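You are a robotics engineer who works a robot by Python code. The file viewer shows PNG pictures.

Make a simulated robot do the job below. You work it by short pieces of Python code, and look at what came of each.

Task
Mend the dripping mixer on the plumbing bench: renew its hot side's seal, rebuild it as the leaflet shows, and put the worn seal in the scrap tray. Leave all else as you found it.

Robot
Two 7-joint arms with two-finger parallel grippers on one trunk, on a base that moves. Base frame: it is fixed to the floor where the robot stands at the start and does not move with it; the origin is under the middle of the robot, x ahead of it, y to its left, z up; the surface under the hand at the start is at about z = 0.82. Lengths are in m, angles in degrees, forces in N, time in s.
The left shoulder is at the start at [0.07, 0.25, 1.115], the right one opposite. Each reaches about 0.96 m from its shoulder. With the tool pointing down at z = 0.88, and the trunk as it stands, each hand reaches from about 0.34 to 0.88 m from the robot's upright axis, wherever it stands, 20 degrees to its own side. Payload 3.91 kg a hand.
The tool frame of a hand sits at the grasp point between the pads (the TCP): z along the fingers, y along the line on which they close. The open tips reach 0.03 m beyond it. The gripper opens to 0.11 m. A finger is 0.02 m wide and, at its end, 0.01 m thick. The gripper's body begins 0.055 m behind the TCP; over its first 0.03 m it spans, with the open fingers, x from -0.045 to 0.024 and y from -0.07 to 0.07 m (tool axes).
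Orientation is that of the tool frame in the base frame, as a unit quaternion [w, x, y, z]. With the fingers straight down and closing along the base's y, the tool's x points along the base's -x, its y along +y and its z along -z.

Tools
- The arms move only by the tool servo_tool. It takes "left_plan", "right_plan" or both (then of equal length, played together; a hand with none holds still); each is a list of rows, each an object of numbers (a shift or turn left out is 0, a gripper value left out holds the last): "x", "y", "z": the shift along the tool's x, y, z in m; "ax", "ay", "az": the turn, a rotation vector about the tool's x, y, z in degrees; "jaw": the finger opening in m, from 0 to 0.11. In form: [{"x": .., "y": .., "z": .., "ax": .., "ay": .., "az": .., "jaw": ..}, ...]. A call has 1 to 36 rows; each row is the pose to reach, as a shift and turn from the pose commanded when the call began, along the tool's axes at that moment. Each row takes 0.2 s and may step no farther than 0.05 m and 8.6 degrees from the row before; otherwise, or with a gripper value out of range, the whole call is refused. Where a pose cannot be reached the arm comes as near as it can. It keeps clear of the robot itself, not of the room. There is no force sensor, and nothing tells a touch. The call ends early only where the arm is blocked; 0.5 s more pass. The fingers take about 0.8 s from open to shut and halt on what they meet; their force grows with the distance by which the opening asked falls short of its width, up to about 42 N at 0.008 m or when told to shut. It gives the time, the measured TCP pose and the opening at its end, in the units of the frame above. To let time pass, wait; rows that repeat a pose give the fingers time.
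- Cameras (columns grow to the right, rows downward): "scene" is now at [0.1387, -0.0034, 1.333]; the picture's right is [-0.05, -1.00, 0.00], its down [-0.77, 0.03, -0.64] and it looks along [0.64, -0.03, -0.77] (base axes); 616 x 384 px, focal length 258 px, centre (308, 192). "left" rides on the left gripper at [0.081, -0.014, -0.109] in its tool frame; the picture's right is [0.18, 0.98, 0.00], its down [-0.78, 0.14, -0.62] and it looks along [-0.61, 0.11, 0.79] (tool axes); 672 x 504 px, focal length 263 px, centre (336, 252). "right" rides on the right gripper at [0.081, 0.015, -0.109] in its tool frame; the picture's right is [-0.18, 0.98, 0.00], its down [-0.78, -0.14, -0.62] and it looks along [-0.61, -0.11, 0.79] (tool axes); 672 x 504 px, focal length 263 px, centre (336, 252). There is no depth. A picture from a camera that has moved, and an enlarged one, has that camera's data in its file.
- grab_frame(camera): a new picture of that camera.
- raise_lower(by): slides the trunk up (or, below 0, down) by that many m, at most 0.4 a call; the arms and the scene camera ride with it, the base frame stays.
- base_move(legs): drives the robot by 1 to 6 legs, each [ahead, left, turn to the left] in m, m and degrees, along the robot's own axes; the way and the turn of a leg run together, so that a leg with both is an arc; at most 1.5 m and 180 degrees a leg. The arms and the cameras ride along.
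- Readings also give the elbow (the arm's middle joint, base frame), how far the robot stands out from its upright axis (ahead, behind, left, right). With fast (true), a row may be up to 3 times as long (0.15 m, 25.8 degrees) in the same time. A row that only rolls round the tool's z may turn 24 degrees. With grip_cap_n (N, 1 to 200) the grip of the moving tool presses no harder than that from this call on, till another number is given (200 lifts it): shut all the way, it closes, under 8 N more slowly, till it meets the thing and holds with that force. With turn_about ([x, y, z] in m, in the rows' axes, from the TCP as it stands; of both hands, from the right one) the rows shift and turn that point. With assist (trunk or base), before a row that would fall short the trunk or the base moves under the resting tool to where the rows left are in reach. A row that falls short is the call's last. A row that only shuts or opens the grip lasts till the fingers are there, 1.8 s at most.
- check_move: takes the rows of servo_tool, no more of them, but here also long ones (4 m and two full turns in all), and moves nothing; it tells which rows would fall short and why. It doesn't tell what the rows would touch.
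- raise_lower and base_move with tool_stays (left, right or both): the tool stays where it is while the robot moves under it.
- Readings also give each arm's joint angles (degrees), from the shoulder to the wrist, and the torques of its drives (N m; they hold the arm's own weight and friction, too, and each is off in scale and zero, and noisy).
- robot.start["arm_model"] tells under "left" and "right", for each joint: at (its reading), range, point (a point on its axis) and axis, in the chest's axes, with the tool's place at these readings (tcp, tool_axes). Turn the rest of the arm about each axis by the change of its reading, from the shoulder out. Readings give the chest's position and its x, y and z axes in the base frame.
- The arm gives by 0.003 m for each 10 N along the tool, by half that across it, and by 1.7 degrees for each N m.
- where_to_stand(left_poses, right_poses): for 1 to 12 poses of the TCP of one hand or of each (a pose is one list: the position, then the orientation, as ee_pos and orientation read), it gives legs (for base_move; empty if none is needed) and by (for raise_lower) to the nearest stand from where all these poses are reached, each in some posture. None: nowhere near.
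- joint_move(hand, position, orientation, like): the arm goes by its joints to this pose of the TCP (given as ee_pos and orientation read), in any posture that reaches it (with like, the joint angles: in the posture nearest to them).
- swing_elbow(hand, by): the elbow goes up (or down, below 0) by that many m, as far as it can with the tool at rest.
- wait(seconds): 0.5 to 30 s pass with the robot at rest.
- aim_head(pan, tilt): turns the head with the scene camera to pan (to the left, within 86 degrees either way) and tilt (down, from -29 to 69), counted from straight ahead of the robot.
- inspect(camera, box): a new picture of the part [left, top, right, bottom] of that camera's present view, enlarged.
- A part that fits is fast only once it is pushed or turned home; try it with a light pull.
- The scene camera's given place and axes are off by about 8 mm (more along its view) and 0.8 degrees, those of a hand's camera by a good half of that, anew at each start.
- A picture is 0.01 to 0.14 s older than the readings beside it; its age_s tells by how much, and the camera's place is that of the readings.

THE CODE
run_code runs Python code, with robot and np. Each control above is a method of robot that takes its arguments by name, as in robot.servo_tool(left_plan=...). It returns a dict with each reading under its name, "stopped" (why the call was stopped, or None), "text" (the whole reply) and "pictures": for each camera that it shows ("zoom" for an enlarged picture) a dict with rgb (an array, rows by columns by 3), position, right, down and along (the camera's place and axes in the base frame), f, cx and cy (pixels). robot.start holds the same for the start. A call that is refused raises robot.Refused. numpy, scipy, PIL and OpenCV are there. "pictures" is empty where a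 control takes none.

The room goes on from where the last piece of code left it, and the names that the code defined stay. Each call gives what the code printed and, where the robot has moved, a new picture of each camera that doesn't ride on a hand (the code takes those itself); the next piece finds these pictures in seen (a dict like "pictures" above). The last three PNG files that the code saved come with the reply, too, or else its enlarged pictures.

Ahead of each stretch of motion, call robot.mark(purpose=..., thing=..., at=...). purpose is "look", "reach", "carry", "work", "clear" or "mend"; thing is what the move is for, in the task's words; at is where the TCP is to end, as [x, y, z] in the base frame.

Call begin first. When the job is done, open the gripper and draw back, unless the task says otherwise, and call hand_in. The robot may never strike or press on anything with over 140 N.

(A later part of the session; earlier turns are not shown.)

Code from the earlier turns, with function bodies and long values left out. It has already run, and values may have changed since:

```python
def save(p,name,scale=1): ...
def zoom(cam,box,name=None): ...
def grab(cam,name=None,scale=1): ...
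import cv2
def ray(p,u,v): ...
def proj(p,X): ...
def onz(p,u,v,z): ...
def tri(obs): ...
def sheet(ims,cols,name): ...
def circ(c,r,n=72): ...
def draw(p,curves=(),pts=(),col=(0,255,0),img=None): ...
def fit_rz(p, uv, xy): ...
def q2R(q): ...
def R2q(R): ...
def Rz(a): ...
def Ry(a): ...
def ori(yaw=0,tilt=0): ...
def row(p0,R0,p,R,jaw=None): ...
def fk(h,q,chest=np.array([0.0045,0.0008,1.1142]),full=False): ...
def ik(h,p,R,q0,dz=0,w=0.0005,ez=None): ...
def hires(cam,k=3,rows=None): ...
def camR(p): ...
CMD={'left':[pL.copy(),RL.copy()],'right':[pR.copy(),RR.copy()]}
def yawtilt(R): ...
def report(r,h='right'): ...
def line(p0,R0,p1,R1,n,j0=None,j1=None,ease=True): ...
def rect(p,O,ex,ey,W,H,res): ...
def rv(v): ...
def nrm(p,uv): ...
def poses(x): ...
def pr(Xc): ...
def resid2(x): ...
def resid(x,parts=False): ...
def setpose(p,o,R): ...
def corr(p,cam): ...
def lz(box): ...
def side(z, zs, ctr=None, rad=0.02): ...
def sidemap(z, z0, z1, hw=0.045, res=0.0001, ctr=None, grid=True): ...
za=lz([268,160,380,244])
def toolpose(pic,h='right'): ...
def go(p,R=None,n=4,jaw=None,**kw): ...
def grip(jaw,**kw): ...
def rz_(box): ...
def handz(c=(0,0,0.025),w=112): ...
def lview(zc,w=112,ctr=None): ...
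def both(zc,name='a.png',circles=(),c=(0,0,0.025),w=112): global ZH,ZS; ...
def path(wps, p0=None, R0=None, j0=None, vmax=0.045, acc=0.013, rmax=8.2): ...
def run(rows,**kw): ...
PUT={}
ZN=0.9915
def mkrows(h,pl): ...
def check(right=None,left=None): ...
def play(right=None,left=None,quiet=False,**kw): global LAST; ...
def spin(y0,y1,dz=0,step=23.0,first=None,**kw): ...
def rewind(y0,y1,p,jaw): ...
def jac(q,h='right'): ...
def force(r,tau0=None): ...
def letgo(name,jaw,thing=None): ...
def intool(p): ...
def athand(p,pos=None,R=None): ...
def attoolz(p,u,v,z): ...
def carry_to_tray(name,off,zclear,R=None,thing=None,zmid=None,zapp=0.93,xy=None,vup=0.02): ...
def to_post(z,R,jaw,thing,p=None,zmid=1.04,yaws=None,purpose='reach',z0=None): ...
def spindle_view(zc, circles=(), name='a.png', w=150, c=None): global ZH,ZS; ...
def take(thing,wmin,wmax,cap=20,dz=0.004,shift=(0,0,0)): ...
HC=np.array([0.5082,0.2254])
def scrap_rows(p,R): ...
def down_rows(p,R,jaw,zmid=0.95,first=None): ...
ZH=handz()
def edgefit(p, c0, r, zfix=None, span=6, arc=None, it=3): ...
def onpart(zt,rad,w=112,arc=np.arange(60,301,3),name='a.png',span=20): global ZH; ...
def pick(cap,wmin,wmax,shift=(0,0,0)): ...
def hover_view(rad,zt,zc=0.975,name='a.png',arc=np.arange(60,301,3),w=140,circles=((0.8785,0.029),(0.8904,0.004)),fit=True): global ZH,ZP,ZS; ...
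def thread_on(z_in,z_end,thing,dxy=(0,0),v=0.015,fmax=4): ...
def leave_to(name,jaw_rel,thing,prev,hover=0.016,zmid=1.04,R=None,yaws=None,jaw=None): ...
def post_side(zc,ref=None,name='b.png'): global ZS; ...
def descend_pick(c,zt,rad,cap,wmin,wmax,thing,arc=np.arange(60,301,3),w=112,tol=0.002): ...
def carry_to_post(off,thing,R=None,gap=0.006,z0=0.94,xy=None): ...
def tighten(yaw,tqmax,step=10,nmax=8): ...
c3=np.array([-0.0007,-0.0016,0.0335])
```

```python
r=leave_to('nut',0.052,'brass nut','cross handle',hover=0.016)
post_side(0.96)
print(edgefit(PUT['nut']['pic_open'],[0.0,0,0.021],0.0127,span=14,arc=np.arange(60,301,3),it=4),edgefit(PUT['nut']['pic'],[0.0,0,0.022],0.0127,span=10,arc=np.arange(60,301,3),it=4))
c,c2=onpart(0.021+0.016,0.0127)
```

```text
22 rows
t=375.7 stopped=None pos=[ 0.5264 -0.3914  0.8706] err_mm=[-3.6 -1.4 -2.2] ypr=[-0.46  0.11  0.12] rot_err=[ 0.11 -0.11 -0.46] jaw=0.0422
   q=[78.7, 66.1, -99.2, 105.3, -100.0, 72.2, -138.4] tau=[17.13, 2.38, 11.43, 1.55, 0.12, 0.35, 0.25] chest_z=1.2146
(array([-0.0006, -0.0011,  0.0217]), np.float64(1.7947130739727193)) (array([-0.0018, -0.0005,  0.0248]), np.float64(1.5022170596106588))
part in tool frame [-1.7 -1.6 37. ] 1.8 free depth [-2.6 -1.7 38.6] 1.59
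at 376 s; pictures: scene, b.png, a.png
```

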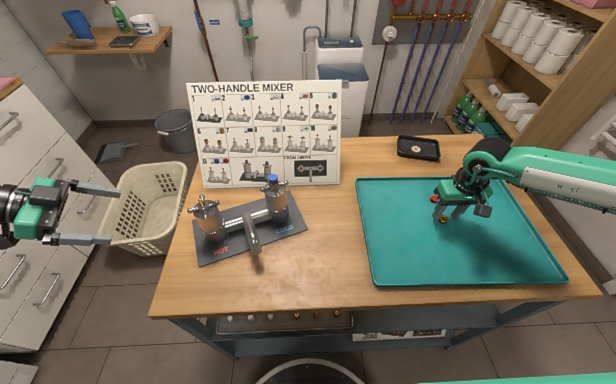

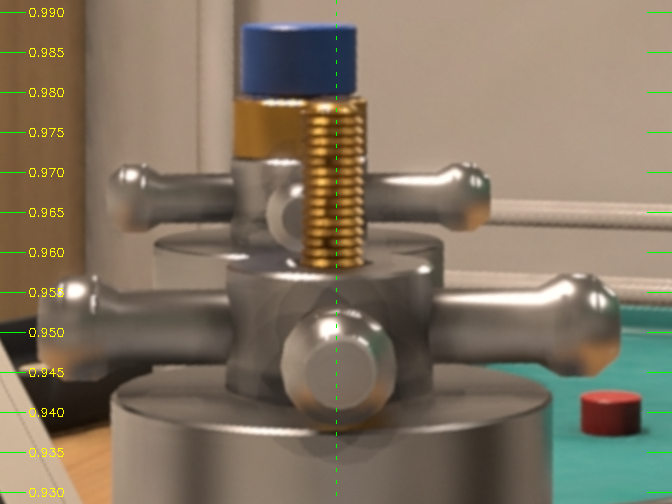

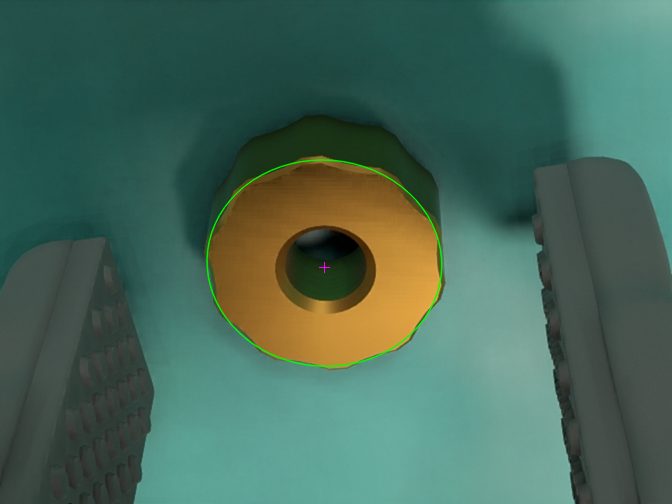

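```python
c3=np.array([-0.0012,-0.0016,0.0372])
if descend_pick(c3,0.0215,0.0127,200,0.023,0.027,'brass nut',tol=0.0025):
    r=carry_to_post(0.033,'brass nut',R=ori(72),xy=HC+[0.0,0.0002]); print(force(r)); hover_view(0.0127,0.0215)
```

```text
t=377.2 stopped=None pos=[ 0.5301 -0.391   0.855 ] err_mm=[-1.1 -0.  -2.1] ypr=[-0.46  0.11  0.12] rot_err=[ 0.11 -0.11 -0.46] jaw=0.0422
   q=[77.3, 65.3, -99.6, 103.9, -100.8, 70.7, -138.7] tau=[16.44, 1.66, 11.2, 1.26, 0.08, 0.26, 0.31] chest_z=1.2146
part in tool frame [ 1.3 -0.5 21.5] 1.78 free depth [ 1.1 -0.5 21.6] 1.7
t=377.8 stopped=None pos=[ 0.5299 -0.3906  0.8552] err_mm=[-1.3  0.4 -1.9] ypr=[-0.11 -0.11 -0.  ] rot_err=[ 0.    0.11 -0.11] jaw=0.0244
   q=[77.4, 65.3, -99.6, 103.9, -100.7, 70.8, -139.0] tau=[17.0, 1.58, 11.47, 1.69, 0.08, 0.35, 0.39] chest_z=1.2146
23 rows
t=383.3 stopped=None pos=[0.5095 0.2256 1.0178] err_mm=[ 1.3  0.  -0.2] ypr=[71.77  0.35 -0.11] rot_err=[ 0.29 -0.21 -0.23] jaw=0.0244
   q=[90.7, -12.2, -91.7, 73.5, -89.2, 88.0, -166.1] tau=[23.27, -1.84, 11.71, -0.04, 0.09, 0.31, 0.33] chest_z=1.214
(array([ 0.6, -0.4,  0.7]), np.float64(0.02))
held part in tool [ 0.8 -0.5 21.7] 1.4
at 383 s; pictures: scene, c.png, a.png
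```

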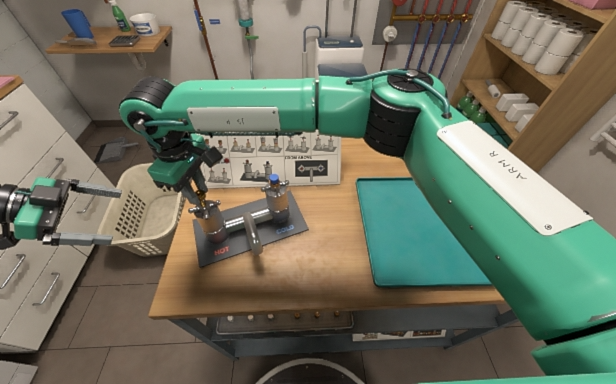

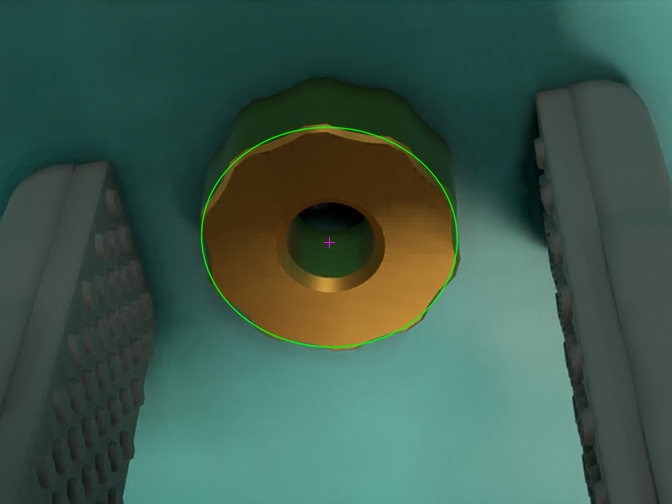

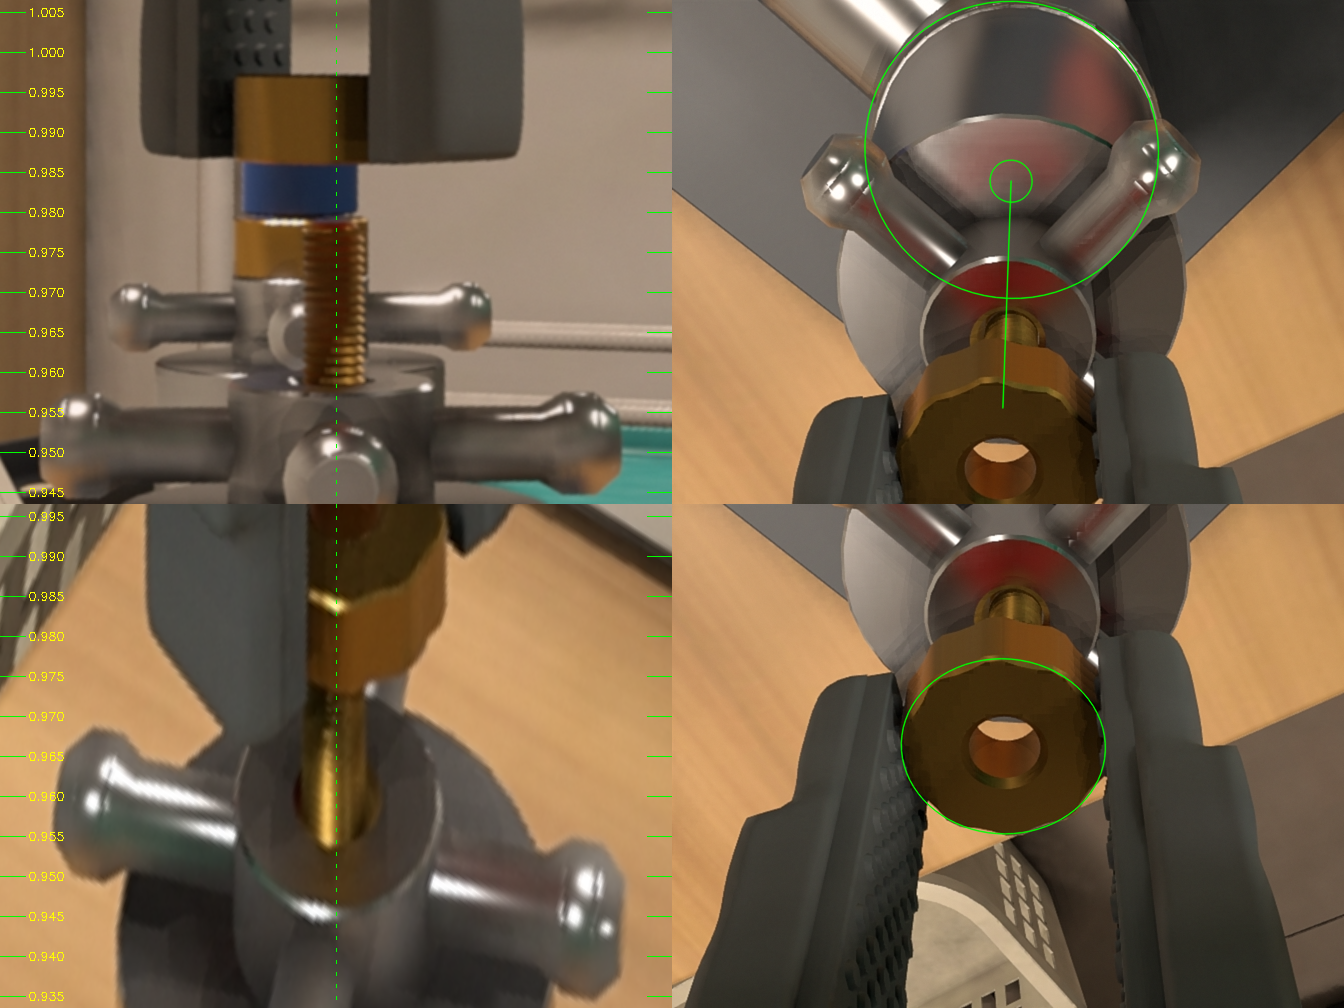

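```python
r=thread_on(1.004,0.9947,'brass nut',dxy=(0.0,0.0011),v=0.005)
both(0.968)
```

```text
t=384.6 stopped=None pos=[0.5087 0.2266 1.0034] err_mm=[ 0.5 -0.1 -0.6] ypr=[71.77  0.37 -0.27] rot_err=[ 0.27 -0.37 -0.23] jaw=0.0244
   q=[89.7, -12.3, -92.6, 73.4, -90.0, 87.0, -166.1] tau=[22.47, -0.42, 10.9, 0.13, 0.14, 0.66, 0.28] chest_z=1.214
entry force [ 0.3 -2.3 -0.7]
t=385.5 stopped=None pos=[0.5086 0.2273 0.9943] err_mm=[ 0.4  0.6 -0.4] ypr=[71.77  0.51 -0.08] rot_err=[ 0.45 -0.24 -0.23] jaw=0.0244
   q=[89.0, -12.4, -93.2, 73.3, -90.4, 86.3, -166.1] tau=[21.97, -0.99, 10.2, 0.51, 0.22, 0.83, 0.37] chest_z=1.2145
end force (array([-0.3, -3.1, -2. ]), np.float64(0.06))
cam-derived tool [0.5082 0.2284 0.9948] [72.07  0.41 -0.07]
at 385 s; pictures: scene, a.png
```

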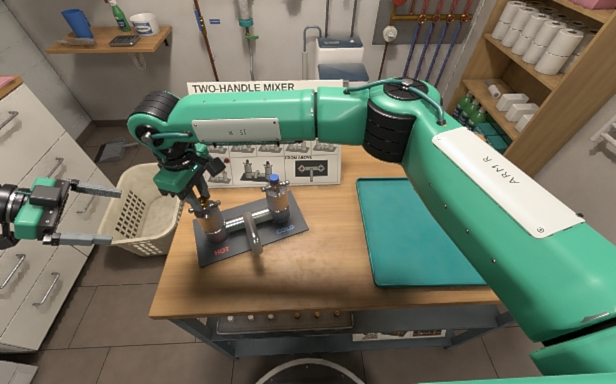

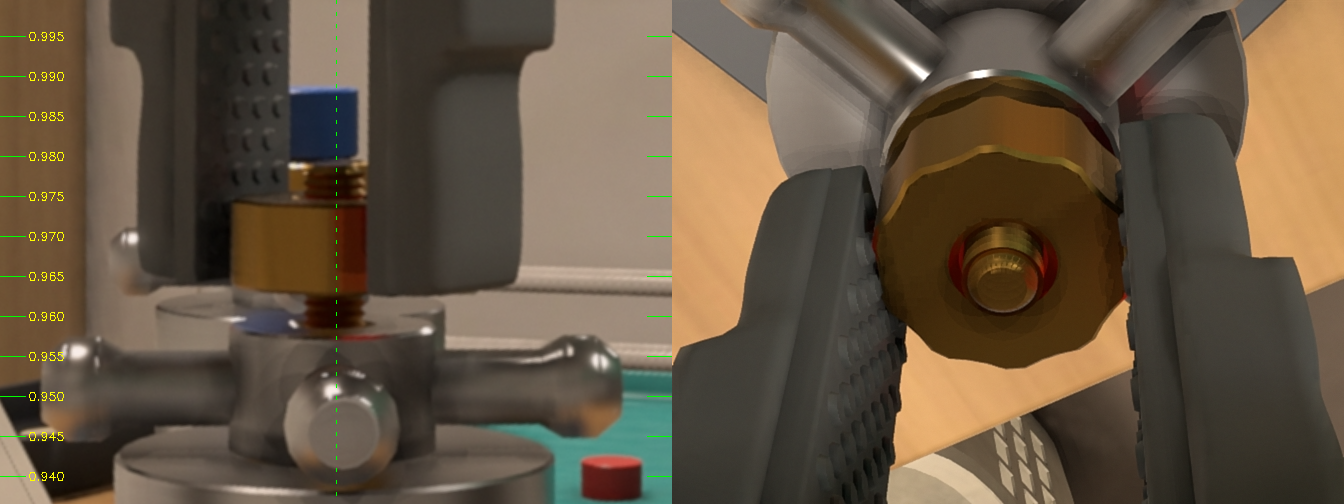

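```python
robot.mark(purpose='work',thing='brass nut',at=[*HC,0.991])
cn=np.array([0.0015,-0.0003,0]); p0=CMD['right'][0].copy(); ax=np.array([0.5082,0.2254]); print(p0+ori(72)@cn)
n=14
rows=[]
for i in range(1,n+1):
    R=ori(72-330*i/n); rows.append((np.array([*ax,p0[2]-0.0015*i/n])-R@cn,R,None))
print(check(rows))
r=play(rows); print(force(r)); both(0.968)
```

```text
[0.508  0.2252 0.9947]
every row is in reach
t=388.6 stopped=None pos=[0.5098 0.2275 0.994 ] err_mm=[2.2 0.7 0.8] ypr=[101.52  -0.07   0.09] rot_err=[-0.09  0.07 -0.48] jaw=0.0244
   q=[86.7, -12.5, -90.7, 72.9, -93.2, 88.9, 163.9] tau=[21.89, -0.96, 9.88, 0.78, 0.15, 0.85, 0.37] chest_z=1.2148
(array([-0.2, -3.2, -2.6]), np.float64(0.06))
cam-derived tool [0.5076 0.2287 0.9944] [101.72   0.1    0.03]
at 389 s; pictures: scene, a.png
```

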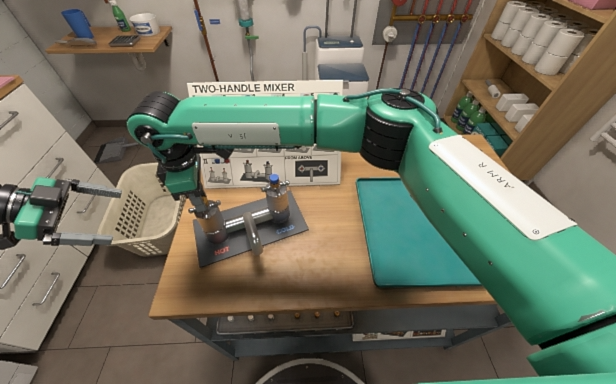

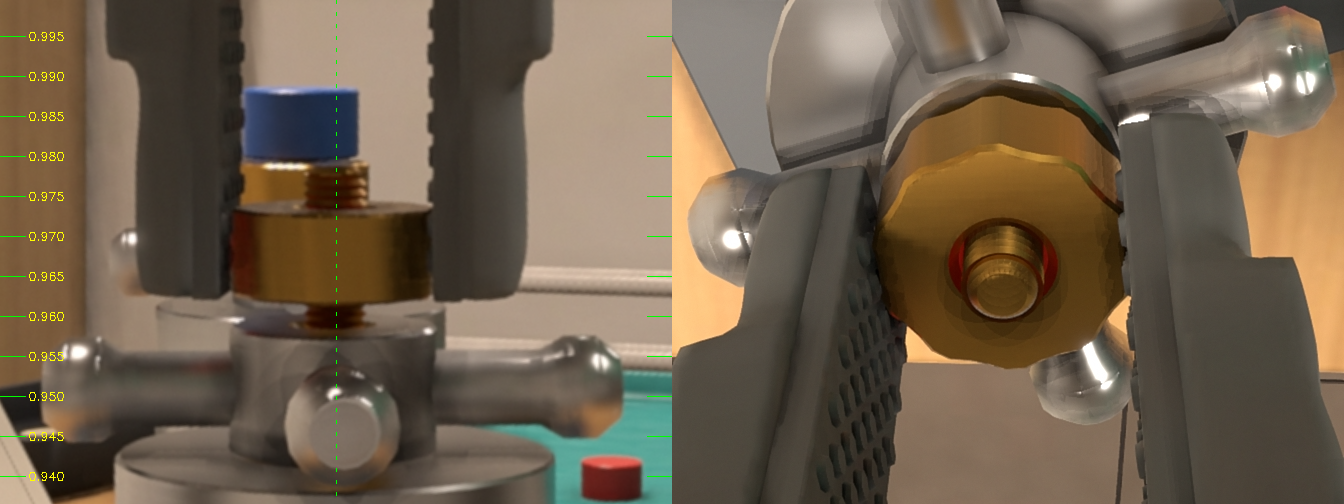

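```python
z=ZN+0.0042
for k in range(3):
    p=CMD['right'][0].copy()
    rows=[(p,ori(-258),0.036)]+[(np.array([*HC,z]) if i>2 else p+(np.array([*HC,z])-p)*i/3,ori(-258+330*i/15),None) for i in range(1,16)]+[(np.array([*HC,z]),ori(72),None),(np.array([*HC,z]),ori(72),0.0)]
    r=play(rows)
    r=spin(72,-258,dz=-0.00115,step=23.6); z-=0.00115; F,tq=force(r); print(F,tq)
    if abs(tq)>0.3: break
both(0.968)
```

```text
t=393.0 stopped=None pos=[0.5076 0.2257 0.9954] err_mm=[-0.6  0.3 -0.3] ypr=[71.77  0.25 -0.04] rot_err=[ 0.23 -0.12 -0.23] jaw=0.0248
   q=[89.2, -12.3, -93.3, 73.4, -90.1, 86.4, -166.1] tau=[22.19, -2.82, 11.31, -0.16, 0.2, 0.29, 0.4] chest_z=1.214
t=396.3 stopped=None pos=[0.5089 0.2253 0.9944] err_mm=[ 0.7 -0.1 -0.2] ypr=[101.45   0.16  -0.02] rot_err=[ 0.16  0.02 -0.55] jaw=0.0248
   q=[87.1, -12.3, -91.4, 73.2, -92.7, 88.2, 164.0] tau=[23.27, -1.99, 11.12, 0.52, 0.01, 0.17, 0.34] chest_z=1.2173
[ 0.9  0.2 -0.5] 0.03
t=400.7 stopped=None pos=[0.5086 0.2248 0.9941] err_mm=[ 0.4 -0.6 -0.5] ypr=[71.93  0.13  0.19] rot_err=[ 0.19  0.13 -0.07] jaw=0.024
   q=[88.8, -12.2, -93.0, 73.3, -90.4, 86.7, -166.3] tau=[23.08, -2.21, 11.21, -0.66, -0.01, 0.22, 0.35] chest_z=1.2154
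t=403.9 stopped=None pos=[0.5087 0.2236 0.9924] err_mm=[ 0.5 -1.8 -1. ] ypr=[101.61  -0.09  -0.07] rot_err=[-0.07 -0.09 -0.39] jaw=0.024
   q=[87.1, -12.3, -91.1, 73.3, -92.9, 88.6, 163.9] tau=[22.2, -3.43, 10.96, 0.86, 0.42, 0.63, 0.26] chest_z=1.2137
[-1.6 -1.7 -0.8] -0.05
t=408.4 stopped=None pos=[0.5084 0.2267 0.9927] err_mm=[ 0.2  1.3 -0.7] ypr=[71.86  0.09 -0.07] rot_err=[ 0.07 -0.09 -0.14] jaw=0.0243
   q=[89.1, -12.4, -93.5, 73.1, -90.0, 86.4, -166.4] tau=[23.41, -0.97, 11.38, -0.79, -0.15, 0.41, 0.29] chest_z=1.2138
t=411.7 stopped=None pos=[0.5089 0.2258 0.9923] err_mm=[0.7 0.4 0. ] ypr=[101.45   0.09   0.07] rot_err=[ 0.07  0.09 -0.55] jaw=0.0243
   q=[87.7, -12.2, -91.9, 73.3, -91.9, 87.6, 164.2] tau=[22.47, -1.89, 11.13, -0.85, -0.23, 0.3, 0.26] chest_z=1.2146
[ 2.2 -0.3 -1.4] -0.05
cam-derived tool [0.5063 0.2267 0.9919] [101.47   0.16  -0.08]
at 412 s; pictures: scene, a.png
```

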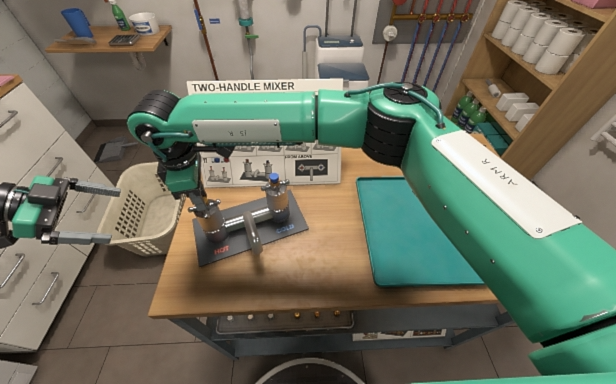

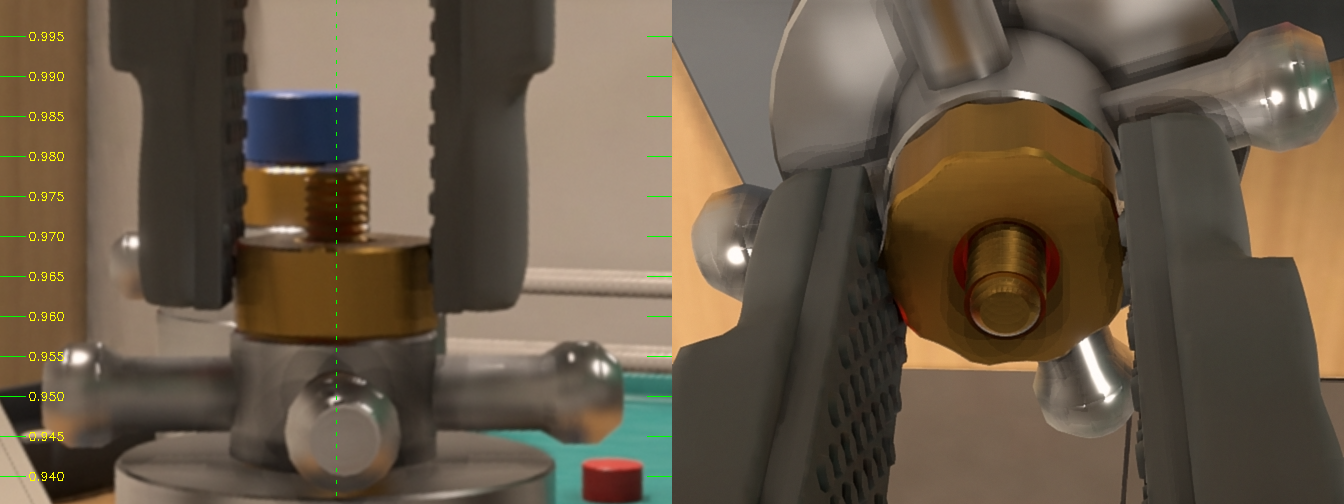

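```python
r=rewind(-258,72,[*HC,z],0.036)
r=spin(72,-24,dz=-0.0003,step=20); print(force(r))
yaw=-24
if abs(force(r)[1])<0.45: yaw=tighten(yaw,0.55,step=12,nmax=4)
both(0.968)
```

```text
t=416.2 stopped=None pos=[0.5088 0.2248 0.9921] err_mm=[ 0.6 -0.6 -0.2] ypr=[71.77  0.12 -0.23] rot_err=[ 0.04 -0.25 -0.23] jaw=0.0249
   q=[89.2, -12.4, -94.0, 73.3, -90.1, 86.0, -165.9] tau=[22.95, -2.63, 11.35, 0.17, 0.12, 0.24, 0.41] chest_z=1.2152
t=418.0 stopped=None pos=[0.5088 0.225  0.9918] err_mm=[ 0.6 -0.4 -0.2] ypr=[-24.13   0.27  -0.18] rot_err=[-0.27 -0.18 -0.13] jaw=0.0249
   q=[88.7, -12.4, -93.2, 73.2, -90.6, 86.7, -70.2] tau=[24.0, -1.1, 12.61, 0.1, -0.05, 0.12, 0.31] chest_z=1.2129
(array([1.4, 0.4, 2.4]), np.float64(0.0))
-36 torque 0.19 lag -0.0 jaw 0.0249 [ 0.7 -2.3  2.7] None
-48 torque 0.22 lag 0.2 jaw 0.0249 [ 0.9 -3.   2.5] None
-60 torque 0.2 lag 0.25 jaw 0.0249 [ 0.8 -2.4  2.6] None
-72 torque 0.33 lag -0.02 jaw 0.0249 [-1.2 -3.2  2.8] None
cam-derived tool [0.5084 0.2246 0.9917] [-71.78  -0.25   0.22]
at 421 s; pictures: scene, a.png
```

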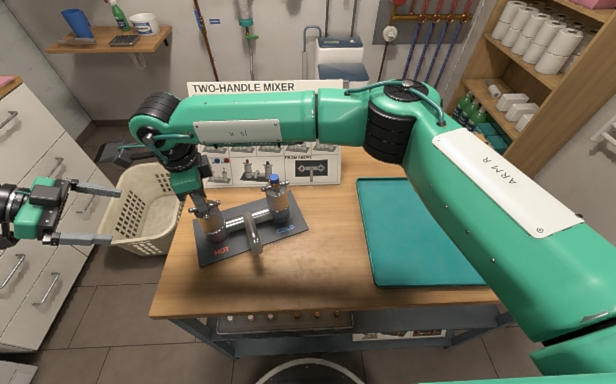

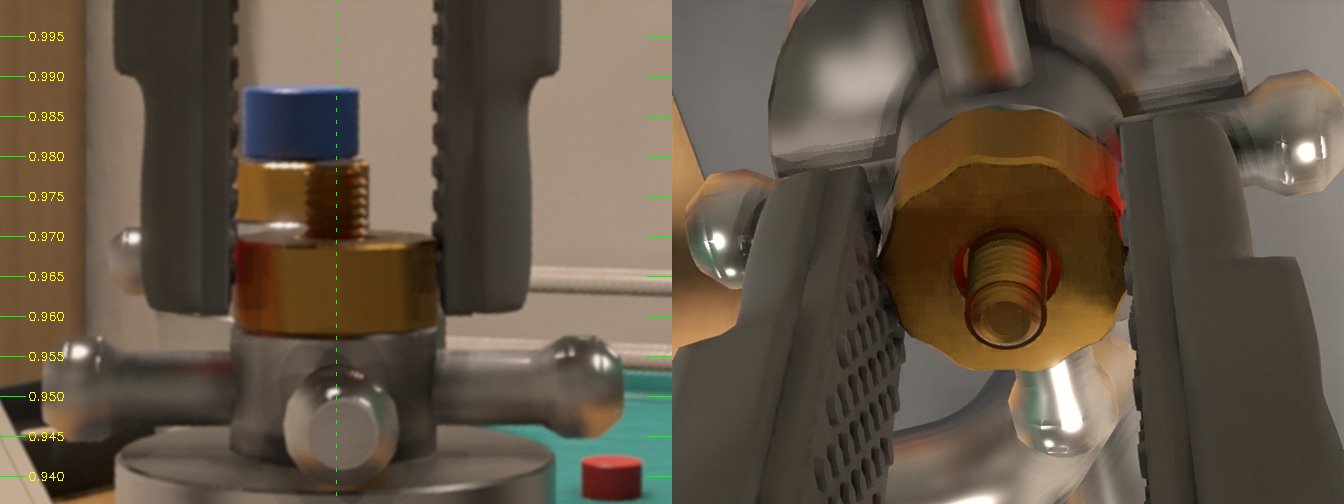

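```python
yaw=tighten(yaw,0.55,step=9,nmax=4)
both(0.968)
```

```text
-81 torque 0.27 lag -0.08 jaw 0.0249 [ 0.7 -0.2  2.5] None
-90 torque 0.2 lag -0.16 jaw 0.0244 [ 1.  -0.4  3. ] None
-99 torque 0.35 lag 0.24 jaw 0.0243 [1.6 0.4 2.6] None
-108 torque 0.35 lag 0.43 jaw 0.0243 [0.8 0.  2.9] None
cam-derived tool [0.5079 0.223  0.9916] [-107.46    0.09    0.01]
at 424 s; pictures: scene, a.png
```

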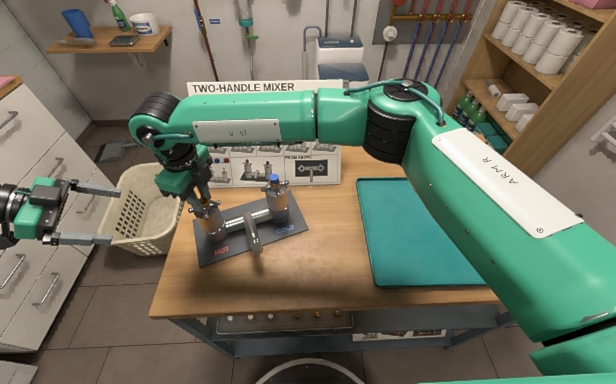

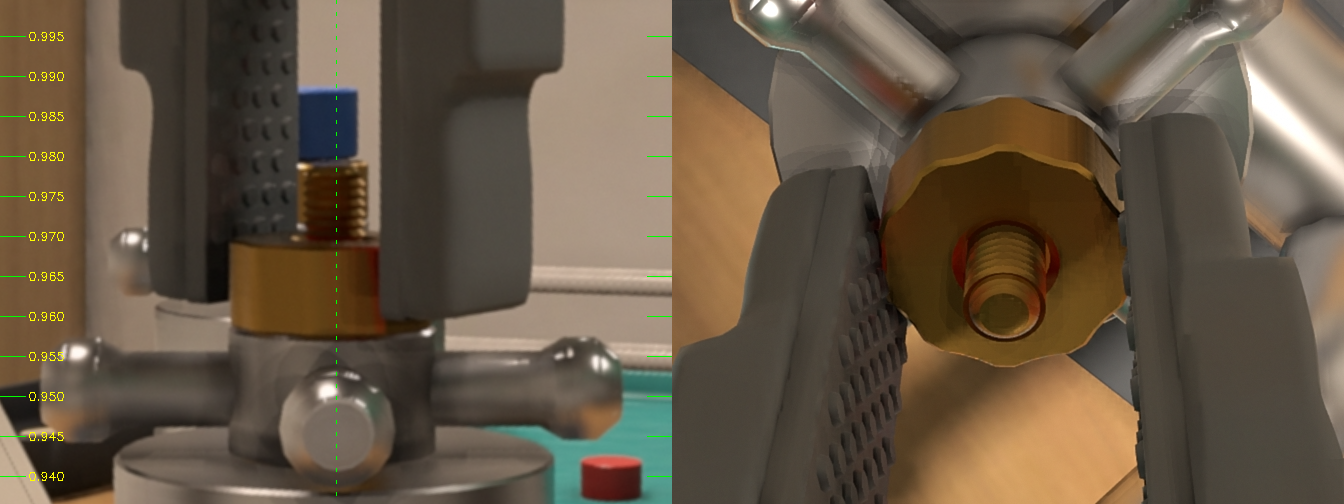

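```python
def nutphase(p,zt):
    t=intool(p); W=360;res=0.0001
    im=rect(t,np.array([0.018,-0.018,zt]),np.array([0,1.,0]),np.array([-1.,0,0]),W,W,res)
    return im
P1=ZH; ims=[nutphase(P1,0.0222)]
for k in range(2):
    yaw=tighten(yaw,0.55,step=8,nmax=1); ims.append(nutphase(handz(),0.0222))
    if abs(force(LAST)[1])>0.55: break
ims=[cv2.resize(i,(540,540),interpolation=cv2.INTER_CUBIC) for i in ims]
sheet(ims,len(ims),'a.png')
```

```text
-116 torque 0.27 lag 0.42 jaw 0.0239 [1.1 1.2 2.4] None
-124 torque 0.29 lag 0.36 jaw 0.0243 [ 1.4 -0.9  2.9] None
at 426 s; pictures: scene, a.png
```

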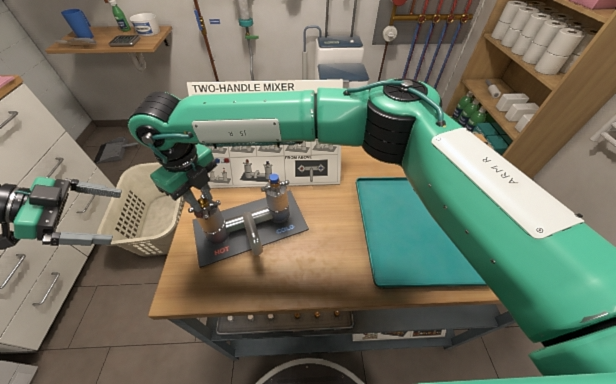

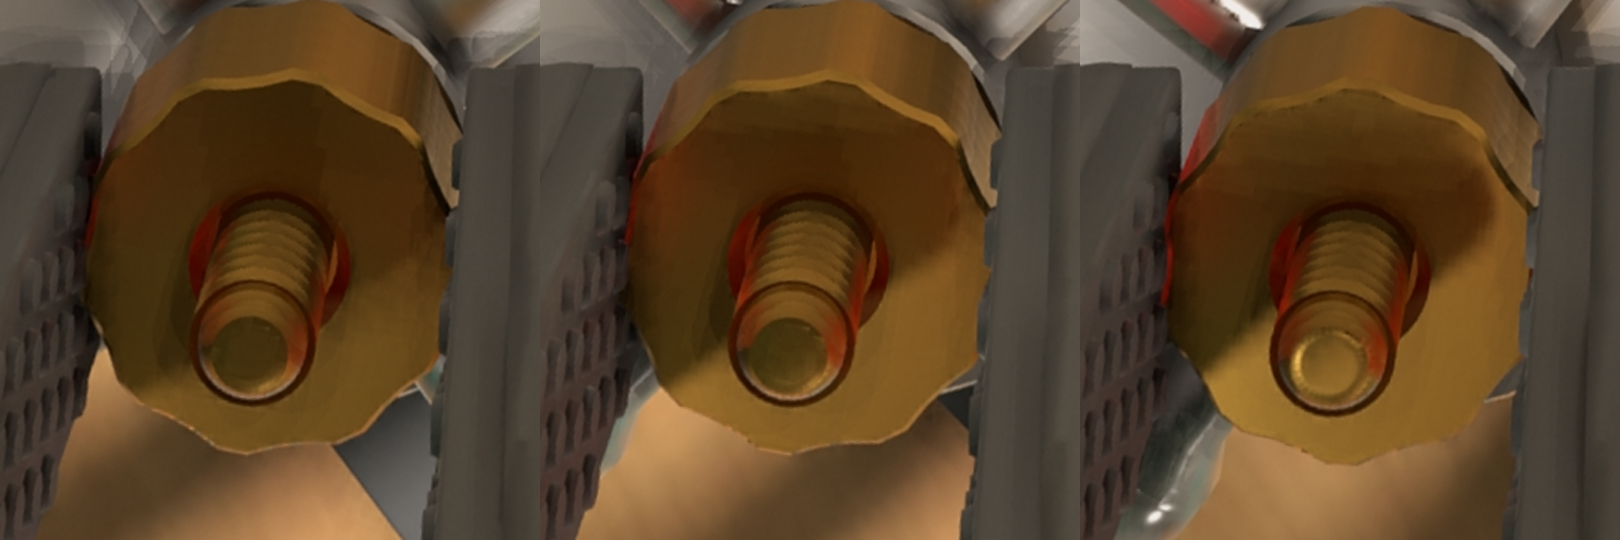

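```python
from scipy.ndimage import map_coordinates
def phase(p,zt=0.0222):
    t=intool(p); g=cv2.GaussianBlur(p['rgb'].astype(np.float32),(0,0),0.8)
    c,_=edgefit(p,[0.0005,-0.0003,zt],0.0127,zfix=zt,span=8,arc=np.r_[np.arange(-55,56,2),np.arange(125,236,2)])
    an=np.radians(np.r_[np.arange(-60,60,1.),np.arange(120,240,1.)]); rr=np.arange(0.0116,0.0136,0.00002)
    X=c+np.stack([np.cos(an)[:,None]*rr,np.sin(an)[:,None]*rr,0*an[:,None]*rr],-1)
    q=proj(t,X.reshape(-1,3)).reshape(len(an),len(rr),2)-0.5
    v=np.stack([map_coordinates(g[...,k],[q[...,1],q[...,0]],order=1) for k in range(3)],-1)
    d=np.linalg.norm(np.gradient(v,axis=1),axis=2); w=d**4; rad=(w*rr).sum(1)/w.sum(1)
    out=[]
    for s in (slice(0,120),slice(120,240)):
        x=rad[s]-np.polyval(np.polyfit(an[s],rad[s],2),an[s]); z=(x*np.exp(12j*an[s])).mean(); out.append((np.degrees(np.angle(z))/12,abs(z)*2000))
    return np.round(out,2).ravel()
print('earlier',phase(P1)); P2=handz(); print(yaw,phase(P2))
ims=[nutphase(P2,0.0222)]
for k in range(2):
    yaw=tighten(yaw,0.55,step=10,nmax=1); P2=handz(); print(yaw,phase(P2)); ims.append(nutphase(P2,0.0222))
    if abs(force(LAST)[1])>0.55: break
ims=[cv2.resize(i,(540,540),interpolation=cv2.INTER_CUBIC) for i in ims]
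sheet(ims,len(ims),'a.png')
ZS=lview(0.968); sheet([sidemap(z_,0.945,0.985,hw=0.02,res=0.00006)[:660,:660] for z_ in (ZS,za)],2,'b.png')
```

```text
earlier [7.53 0.17 8.01 0.14]
-124 [1.92 0.15 5.02 0.15]
-134 torque 0.34 lag 0.77 jaw 0.0243 [ 0.1 -1.4  2.5] None
-134 [13.56  0.04 -3.82  0.1 ]
-144 torque 0.47 lag 0.25 jaw 0.0247 [ 1.1 -2.6  3. ] None
-144 [ -6.54   0.12 -11.63   0.14]
at 427 s; pictures: scene, a.png, b.png
```

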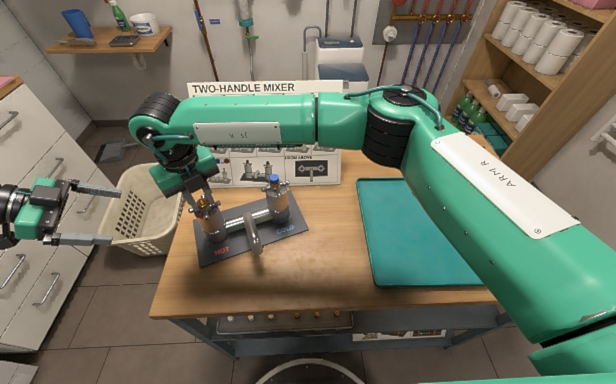

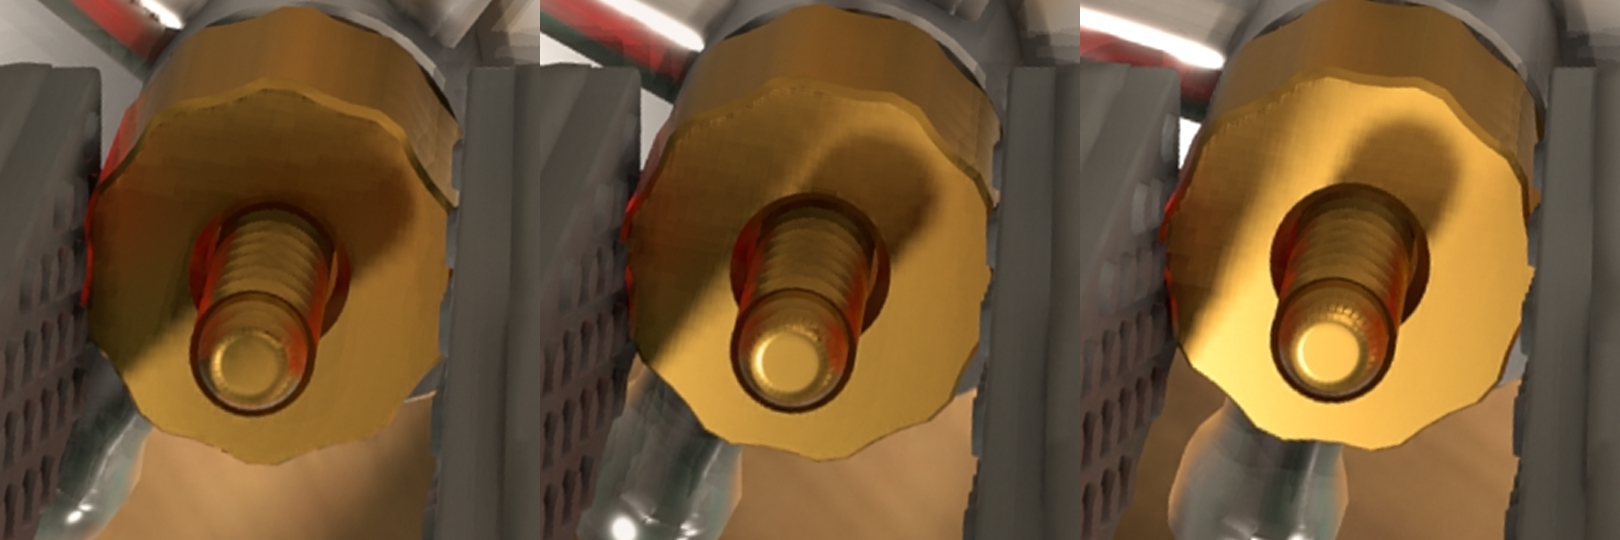

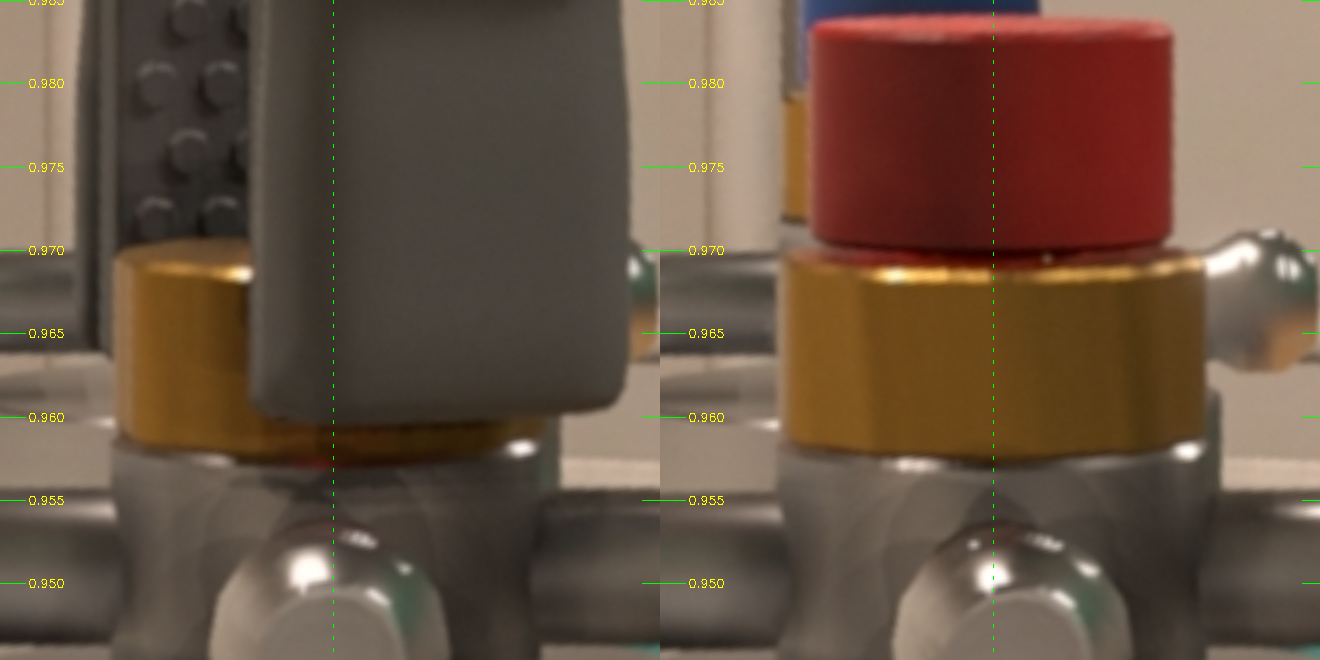

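```python
def nutworld(p,zt=0.0222):
    # nut's top resampled in world axes, using the measured heading
    t=intool(p);R=q2R(LAST['right_orientation']);W=360;res=0.0001
    c,_=edgefit(p,[0.0005,-0.0003,zt],0.0127,zfix=zt,span=8,arc=np.r_[np.arange(-55,56,2),np.arange(125,236,2)])
    ex=R.T@np.array([0,-1.,0]);ey=R.T@np.array([-1.,0,0]);ex[2]=ey[2]=0
    im=cv2.resize(rect(t,c-0.018*ex-0.018*ey,ex,ey,W,W,res),(540,540),interpolation=cv2.INTER_CUBIC)
    for a in np.radians(np.arange(0,360,30)):
        cv2.line(im,(int(270+205*np.cos(a)),int(270+205*np.sin(a))),(int(270+230*np.cos(a)),int(270+230*np.sin(a))),(0,255,0),1)
    return im
ims=[nutworld(handz())]
for k in range(2):
    yaw=tighten(yaw,0.55,step=12,nmax=1); P2=handz(); print(yaw,phase(P2)); ims.append(nutworld(P2))
    if abs(force(LAST)[1])>0.7: break
sheet(ims,len(ims),'a.png')
```

```text
-156 torque 0.27 lag 0.01 jaw 0.0248 [ 2.3 -1.3  0.2] None
-156 [ 13.99   0.07 -14.77   0.1 ]
-168 torque 0.18 lag -0.18 jaw 0.0243 [ 0.  -2.9 -3.4] None
-168 [4.77 0.14 6.38 0.16]
at 429 s; pictures: scene, a.png
```

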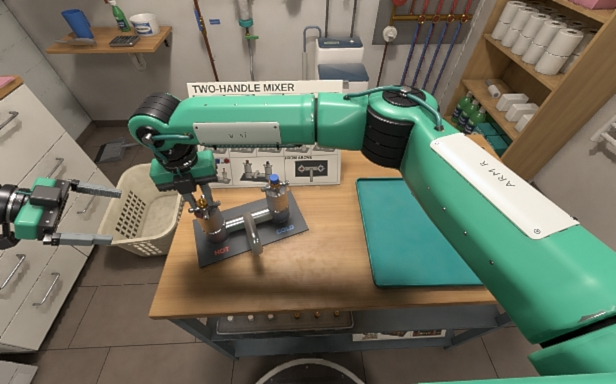

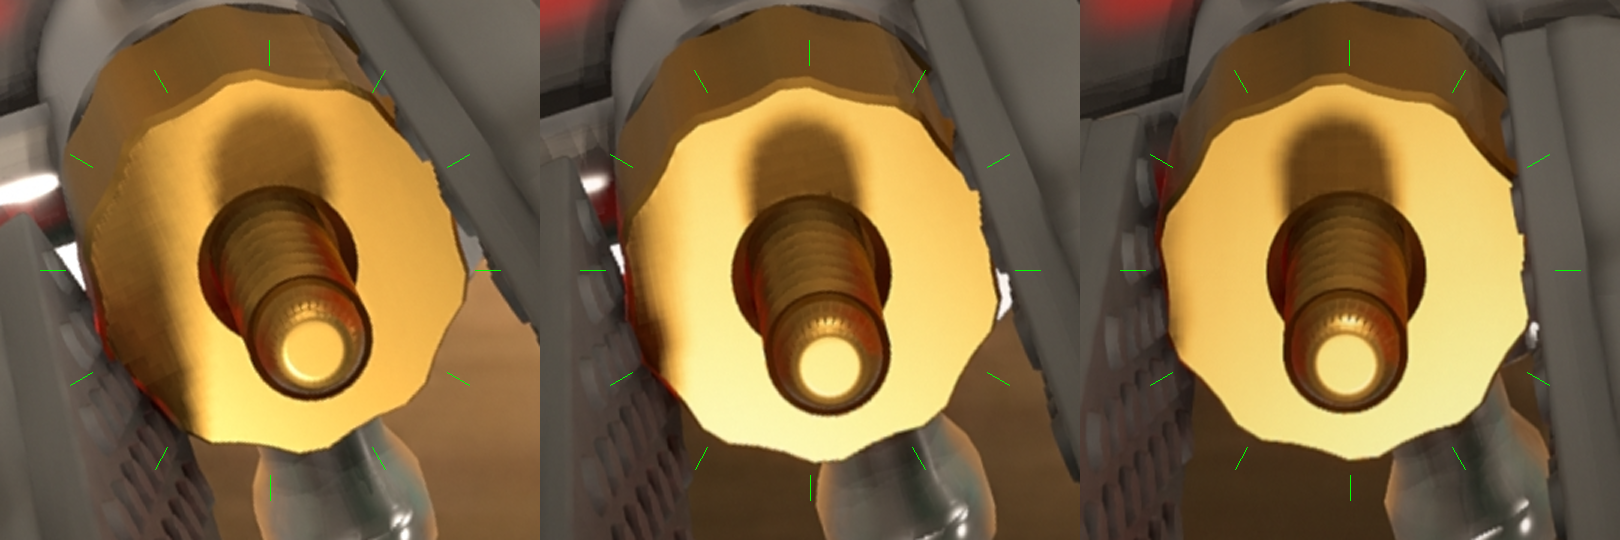

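```python
r=leave_to('cap',0.04,'red cap','brass nut',hover=0.018,yaws=(-150,-65))
ZS=lview(0.968); sheet([sidemap(z_,0.94,0.995,hw=0.028,res=0.00008)[:680,:700] for z_ in (ZS,za)],2,'b.png')
print(edgefit(PUT['cap']['pic_open'],[0.0,0,0.018],0.011,span=14,arc=np.arange(60,301,3),it=4))
c,c2=onpart(0.0178+0.018,0.011,span=24)
```

```text
Traceback (most recent call last):
  File "code95", line 2, in <module>
    r=leave_to('cap',0.04,'red cap','brass nut',hover=0.018,yaws=(-150,-65))
  File "code64", line 9, in leave_to
    rows=path([dict(p=[*p0[:2],zmid+0.005],R=R1,r=0.02),dict(p=[0.51,-0.06,zmid],R=Rm,r=0.1),dict(p=[*p[:2],max(0.95,p[2]+0.045)],R=R,jaw=P['jaw'] if jaw is None else jaw,r=0.03),dict(p=[*p[:2],p[2]+0.01],v=0.03),dict(p=p,v=0.007)],rmax=8.5)
                                                                                                                                          ~^^^^^^^
KeyError: 'jaw'
at 430 s; pictures: scene
```

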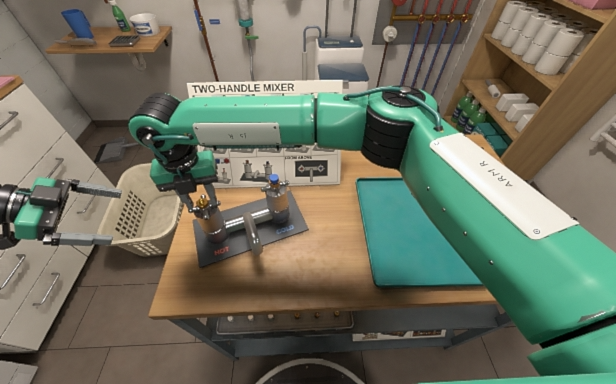

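```python
p0=CMD['right'][0]; p=PUT['cap']['p']+[0,0,0.018]
rows=path([dict(p=[*p0[:2],1.045],R=ori(-150),r=0.02),dict(p=[0.51,-0.06,1.04],R=ori(-65),r=0.1),dict(p=[*p[:2],0.95],R=ori(0),r=0.03),dict(p=[*p[:2],p[2]+0.01],v=0.03),dict(p=p,v=0.007)],rmax=8.5)
robot.mark(purpose='reach',thing='red cap',at=list(PUT['cap']['p']))
r=run(rows)
ZS=lview(0.968); sheet([sidemap(z_,0.94,0.995,hw=0.028,res=0.00008)[:680,:700] for z_ in (ZS,za)],2,'b.png')
print(edgefit(PUT['cap']['pic_open'],[0.0,0,0.018],0.011,span=14,arc=np.arange(60,301,3),it=4))
c,c2=onpart(0.0178+0.018,0.011,span=24)
```

```text
t=435.8 stopped=None pos=[ 0.5981 -0.391   0.8721] err_mm=[-1.9 -1.  -1.1] ypr=[-0.23 -0.11  0.11] rot_err=[ 0.11  0.11 -0.23] jaw=0.0401
   q=[76.4, 58.2, -93.9, 91.8, -97.8, 74.6, -144.9] tau=[20.08, 1.98, 11.69, 1.32, 0.0, 0.34, 0.36] chest_z=1.2191
(array([-0.0003, -0.0005,  0.0187]), np.float64(0.2028895787311864))
part in tool frame [ 0.4 -0.5 35.8] 0.27 free depth [ 0.  -0.6 36.4] 0.23
at 436 s; pictures: scene, b.png, a.png
```

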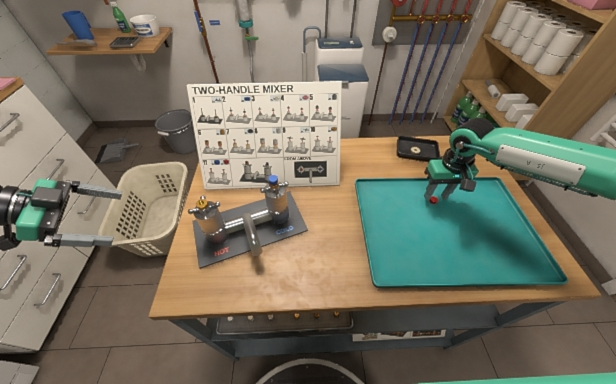

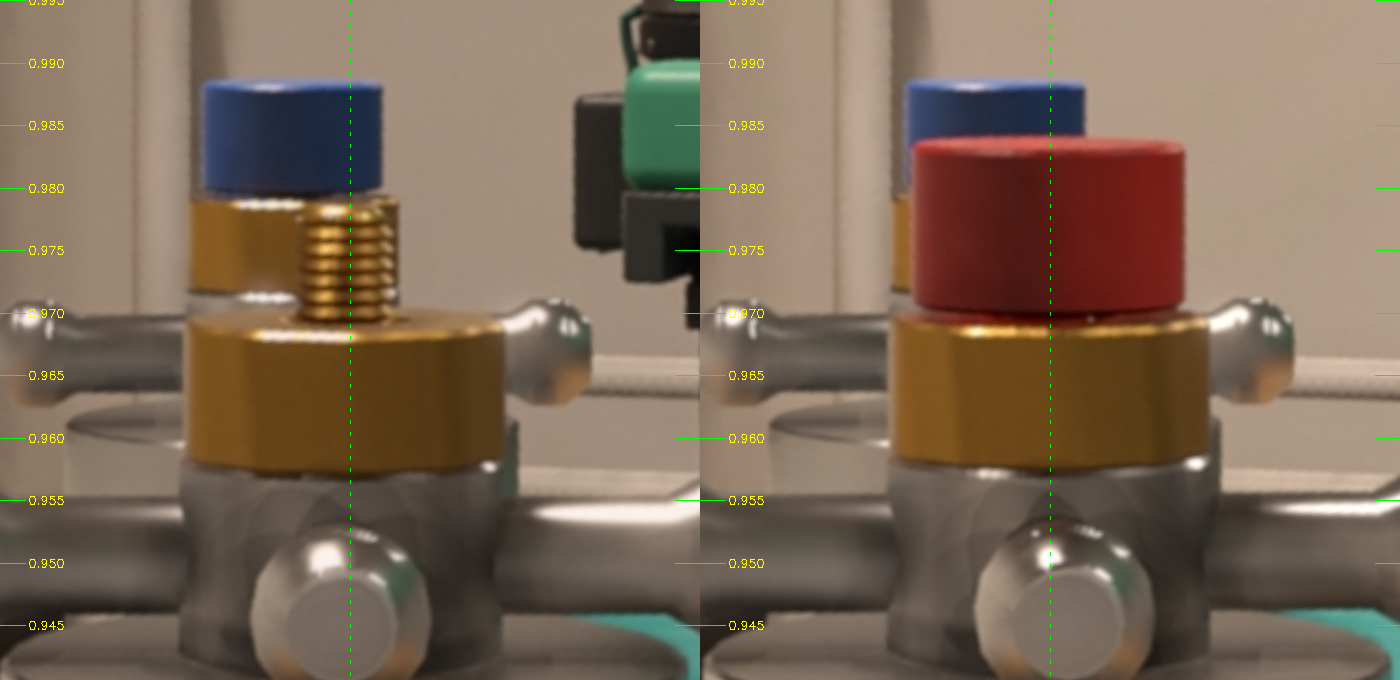

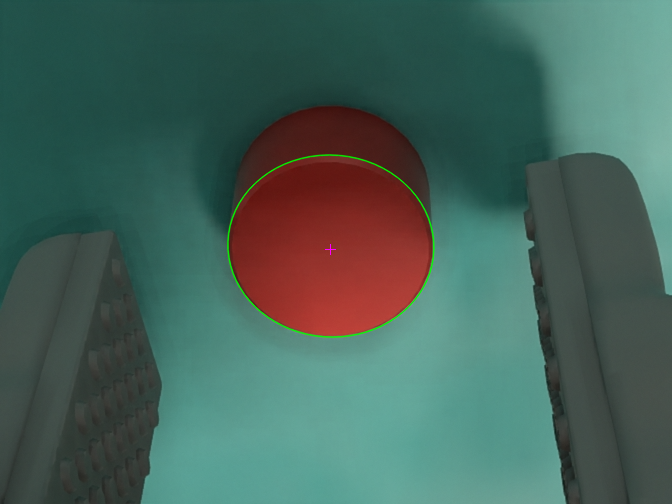

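```python
if descend_pick(c2,0.0195,0.011,35,0.019,0.023,'red cap'):
    r=carry_to_post(0.0325,'red cap',xy=HC+[0.0002,0.0002]); print(force(r)); hover_view(0.011,0.0195)
```

```text
t=436.6 stopped=None pos=[ 0.5987 -0.3919  0.8561] err_mm=[-1.3 -1.6 -0.2] ypr=[-0.23 -0.11  0.11] rot_err=[ 0.11  0.11 -0.23] jaw=0.0401
   q=[74.9, 57.4, -94.2, 90.6, -98.6, 73.0, -145.1] tau=[20.0, 2.36, 11.35, 1.28, 0.02, 0.24, 0.33] chest_z=1.2191
part in tool frame [-0.2 -1.  19.5] 0.29 free depth [ 0.4 -0.9 18.7] 0.25
t=438.0 stopped=None pos=[ 0.5984 -0.3922  0.8564] err_mm=[-1.6 -1.9  0.1] ypr=[-0.23 -0.    0.  ] rot_err=[ 0.    0.   -0.23] jaw=0.0208
   q=[74.9, 57.5, -94.3, 90.7, -98.8, 72.9, -145.0] tau=[19.37, 2.01, 10.9, 0.78, -0.02, 0.26, 0.31] chest_z=1.2191
23 rows
t=443.8 stopped=None pos=[0.5082 0.2259 1.0164] err_mm=[-0.2  0.3 -1.1] ypr=[-0.23  0.11  0.  ] rot_err=[ 0.   -0.11 -0.23] jaw=0.0208
   q=[88.5, -12.3, -89.8, 73.4, -91.9, 89.9, -94.1] tau=[23.2, -2.17, 11.69, 0.48, 0.17, 0.27, 0.28] chest_z=1.2187
(array([ 0.1, -0.2,  0.5]), np.float64(-0.03))
held part in tool [-0.9 -0.4 20.4] 0.53
at 444 s; pictures: scene, c.png, a.png
```

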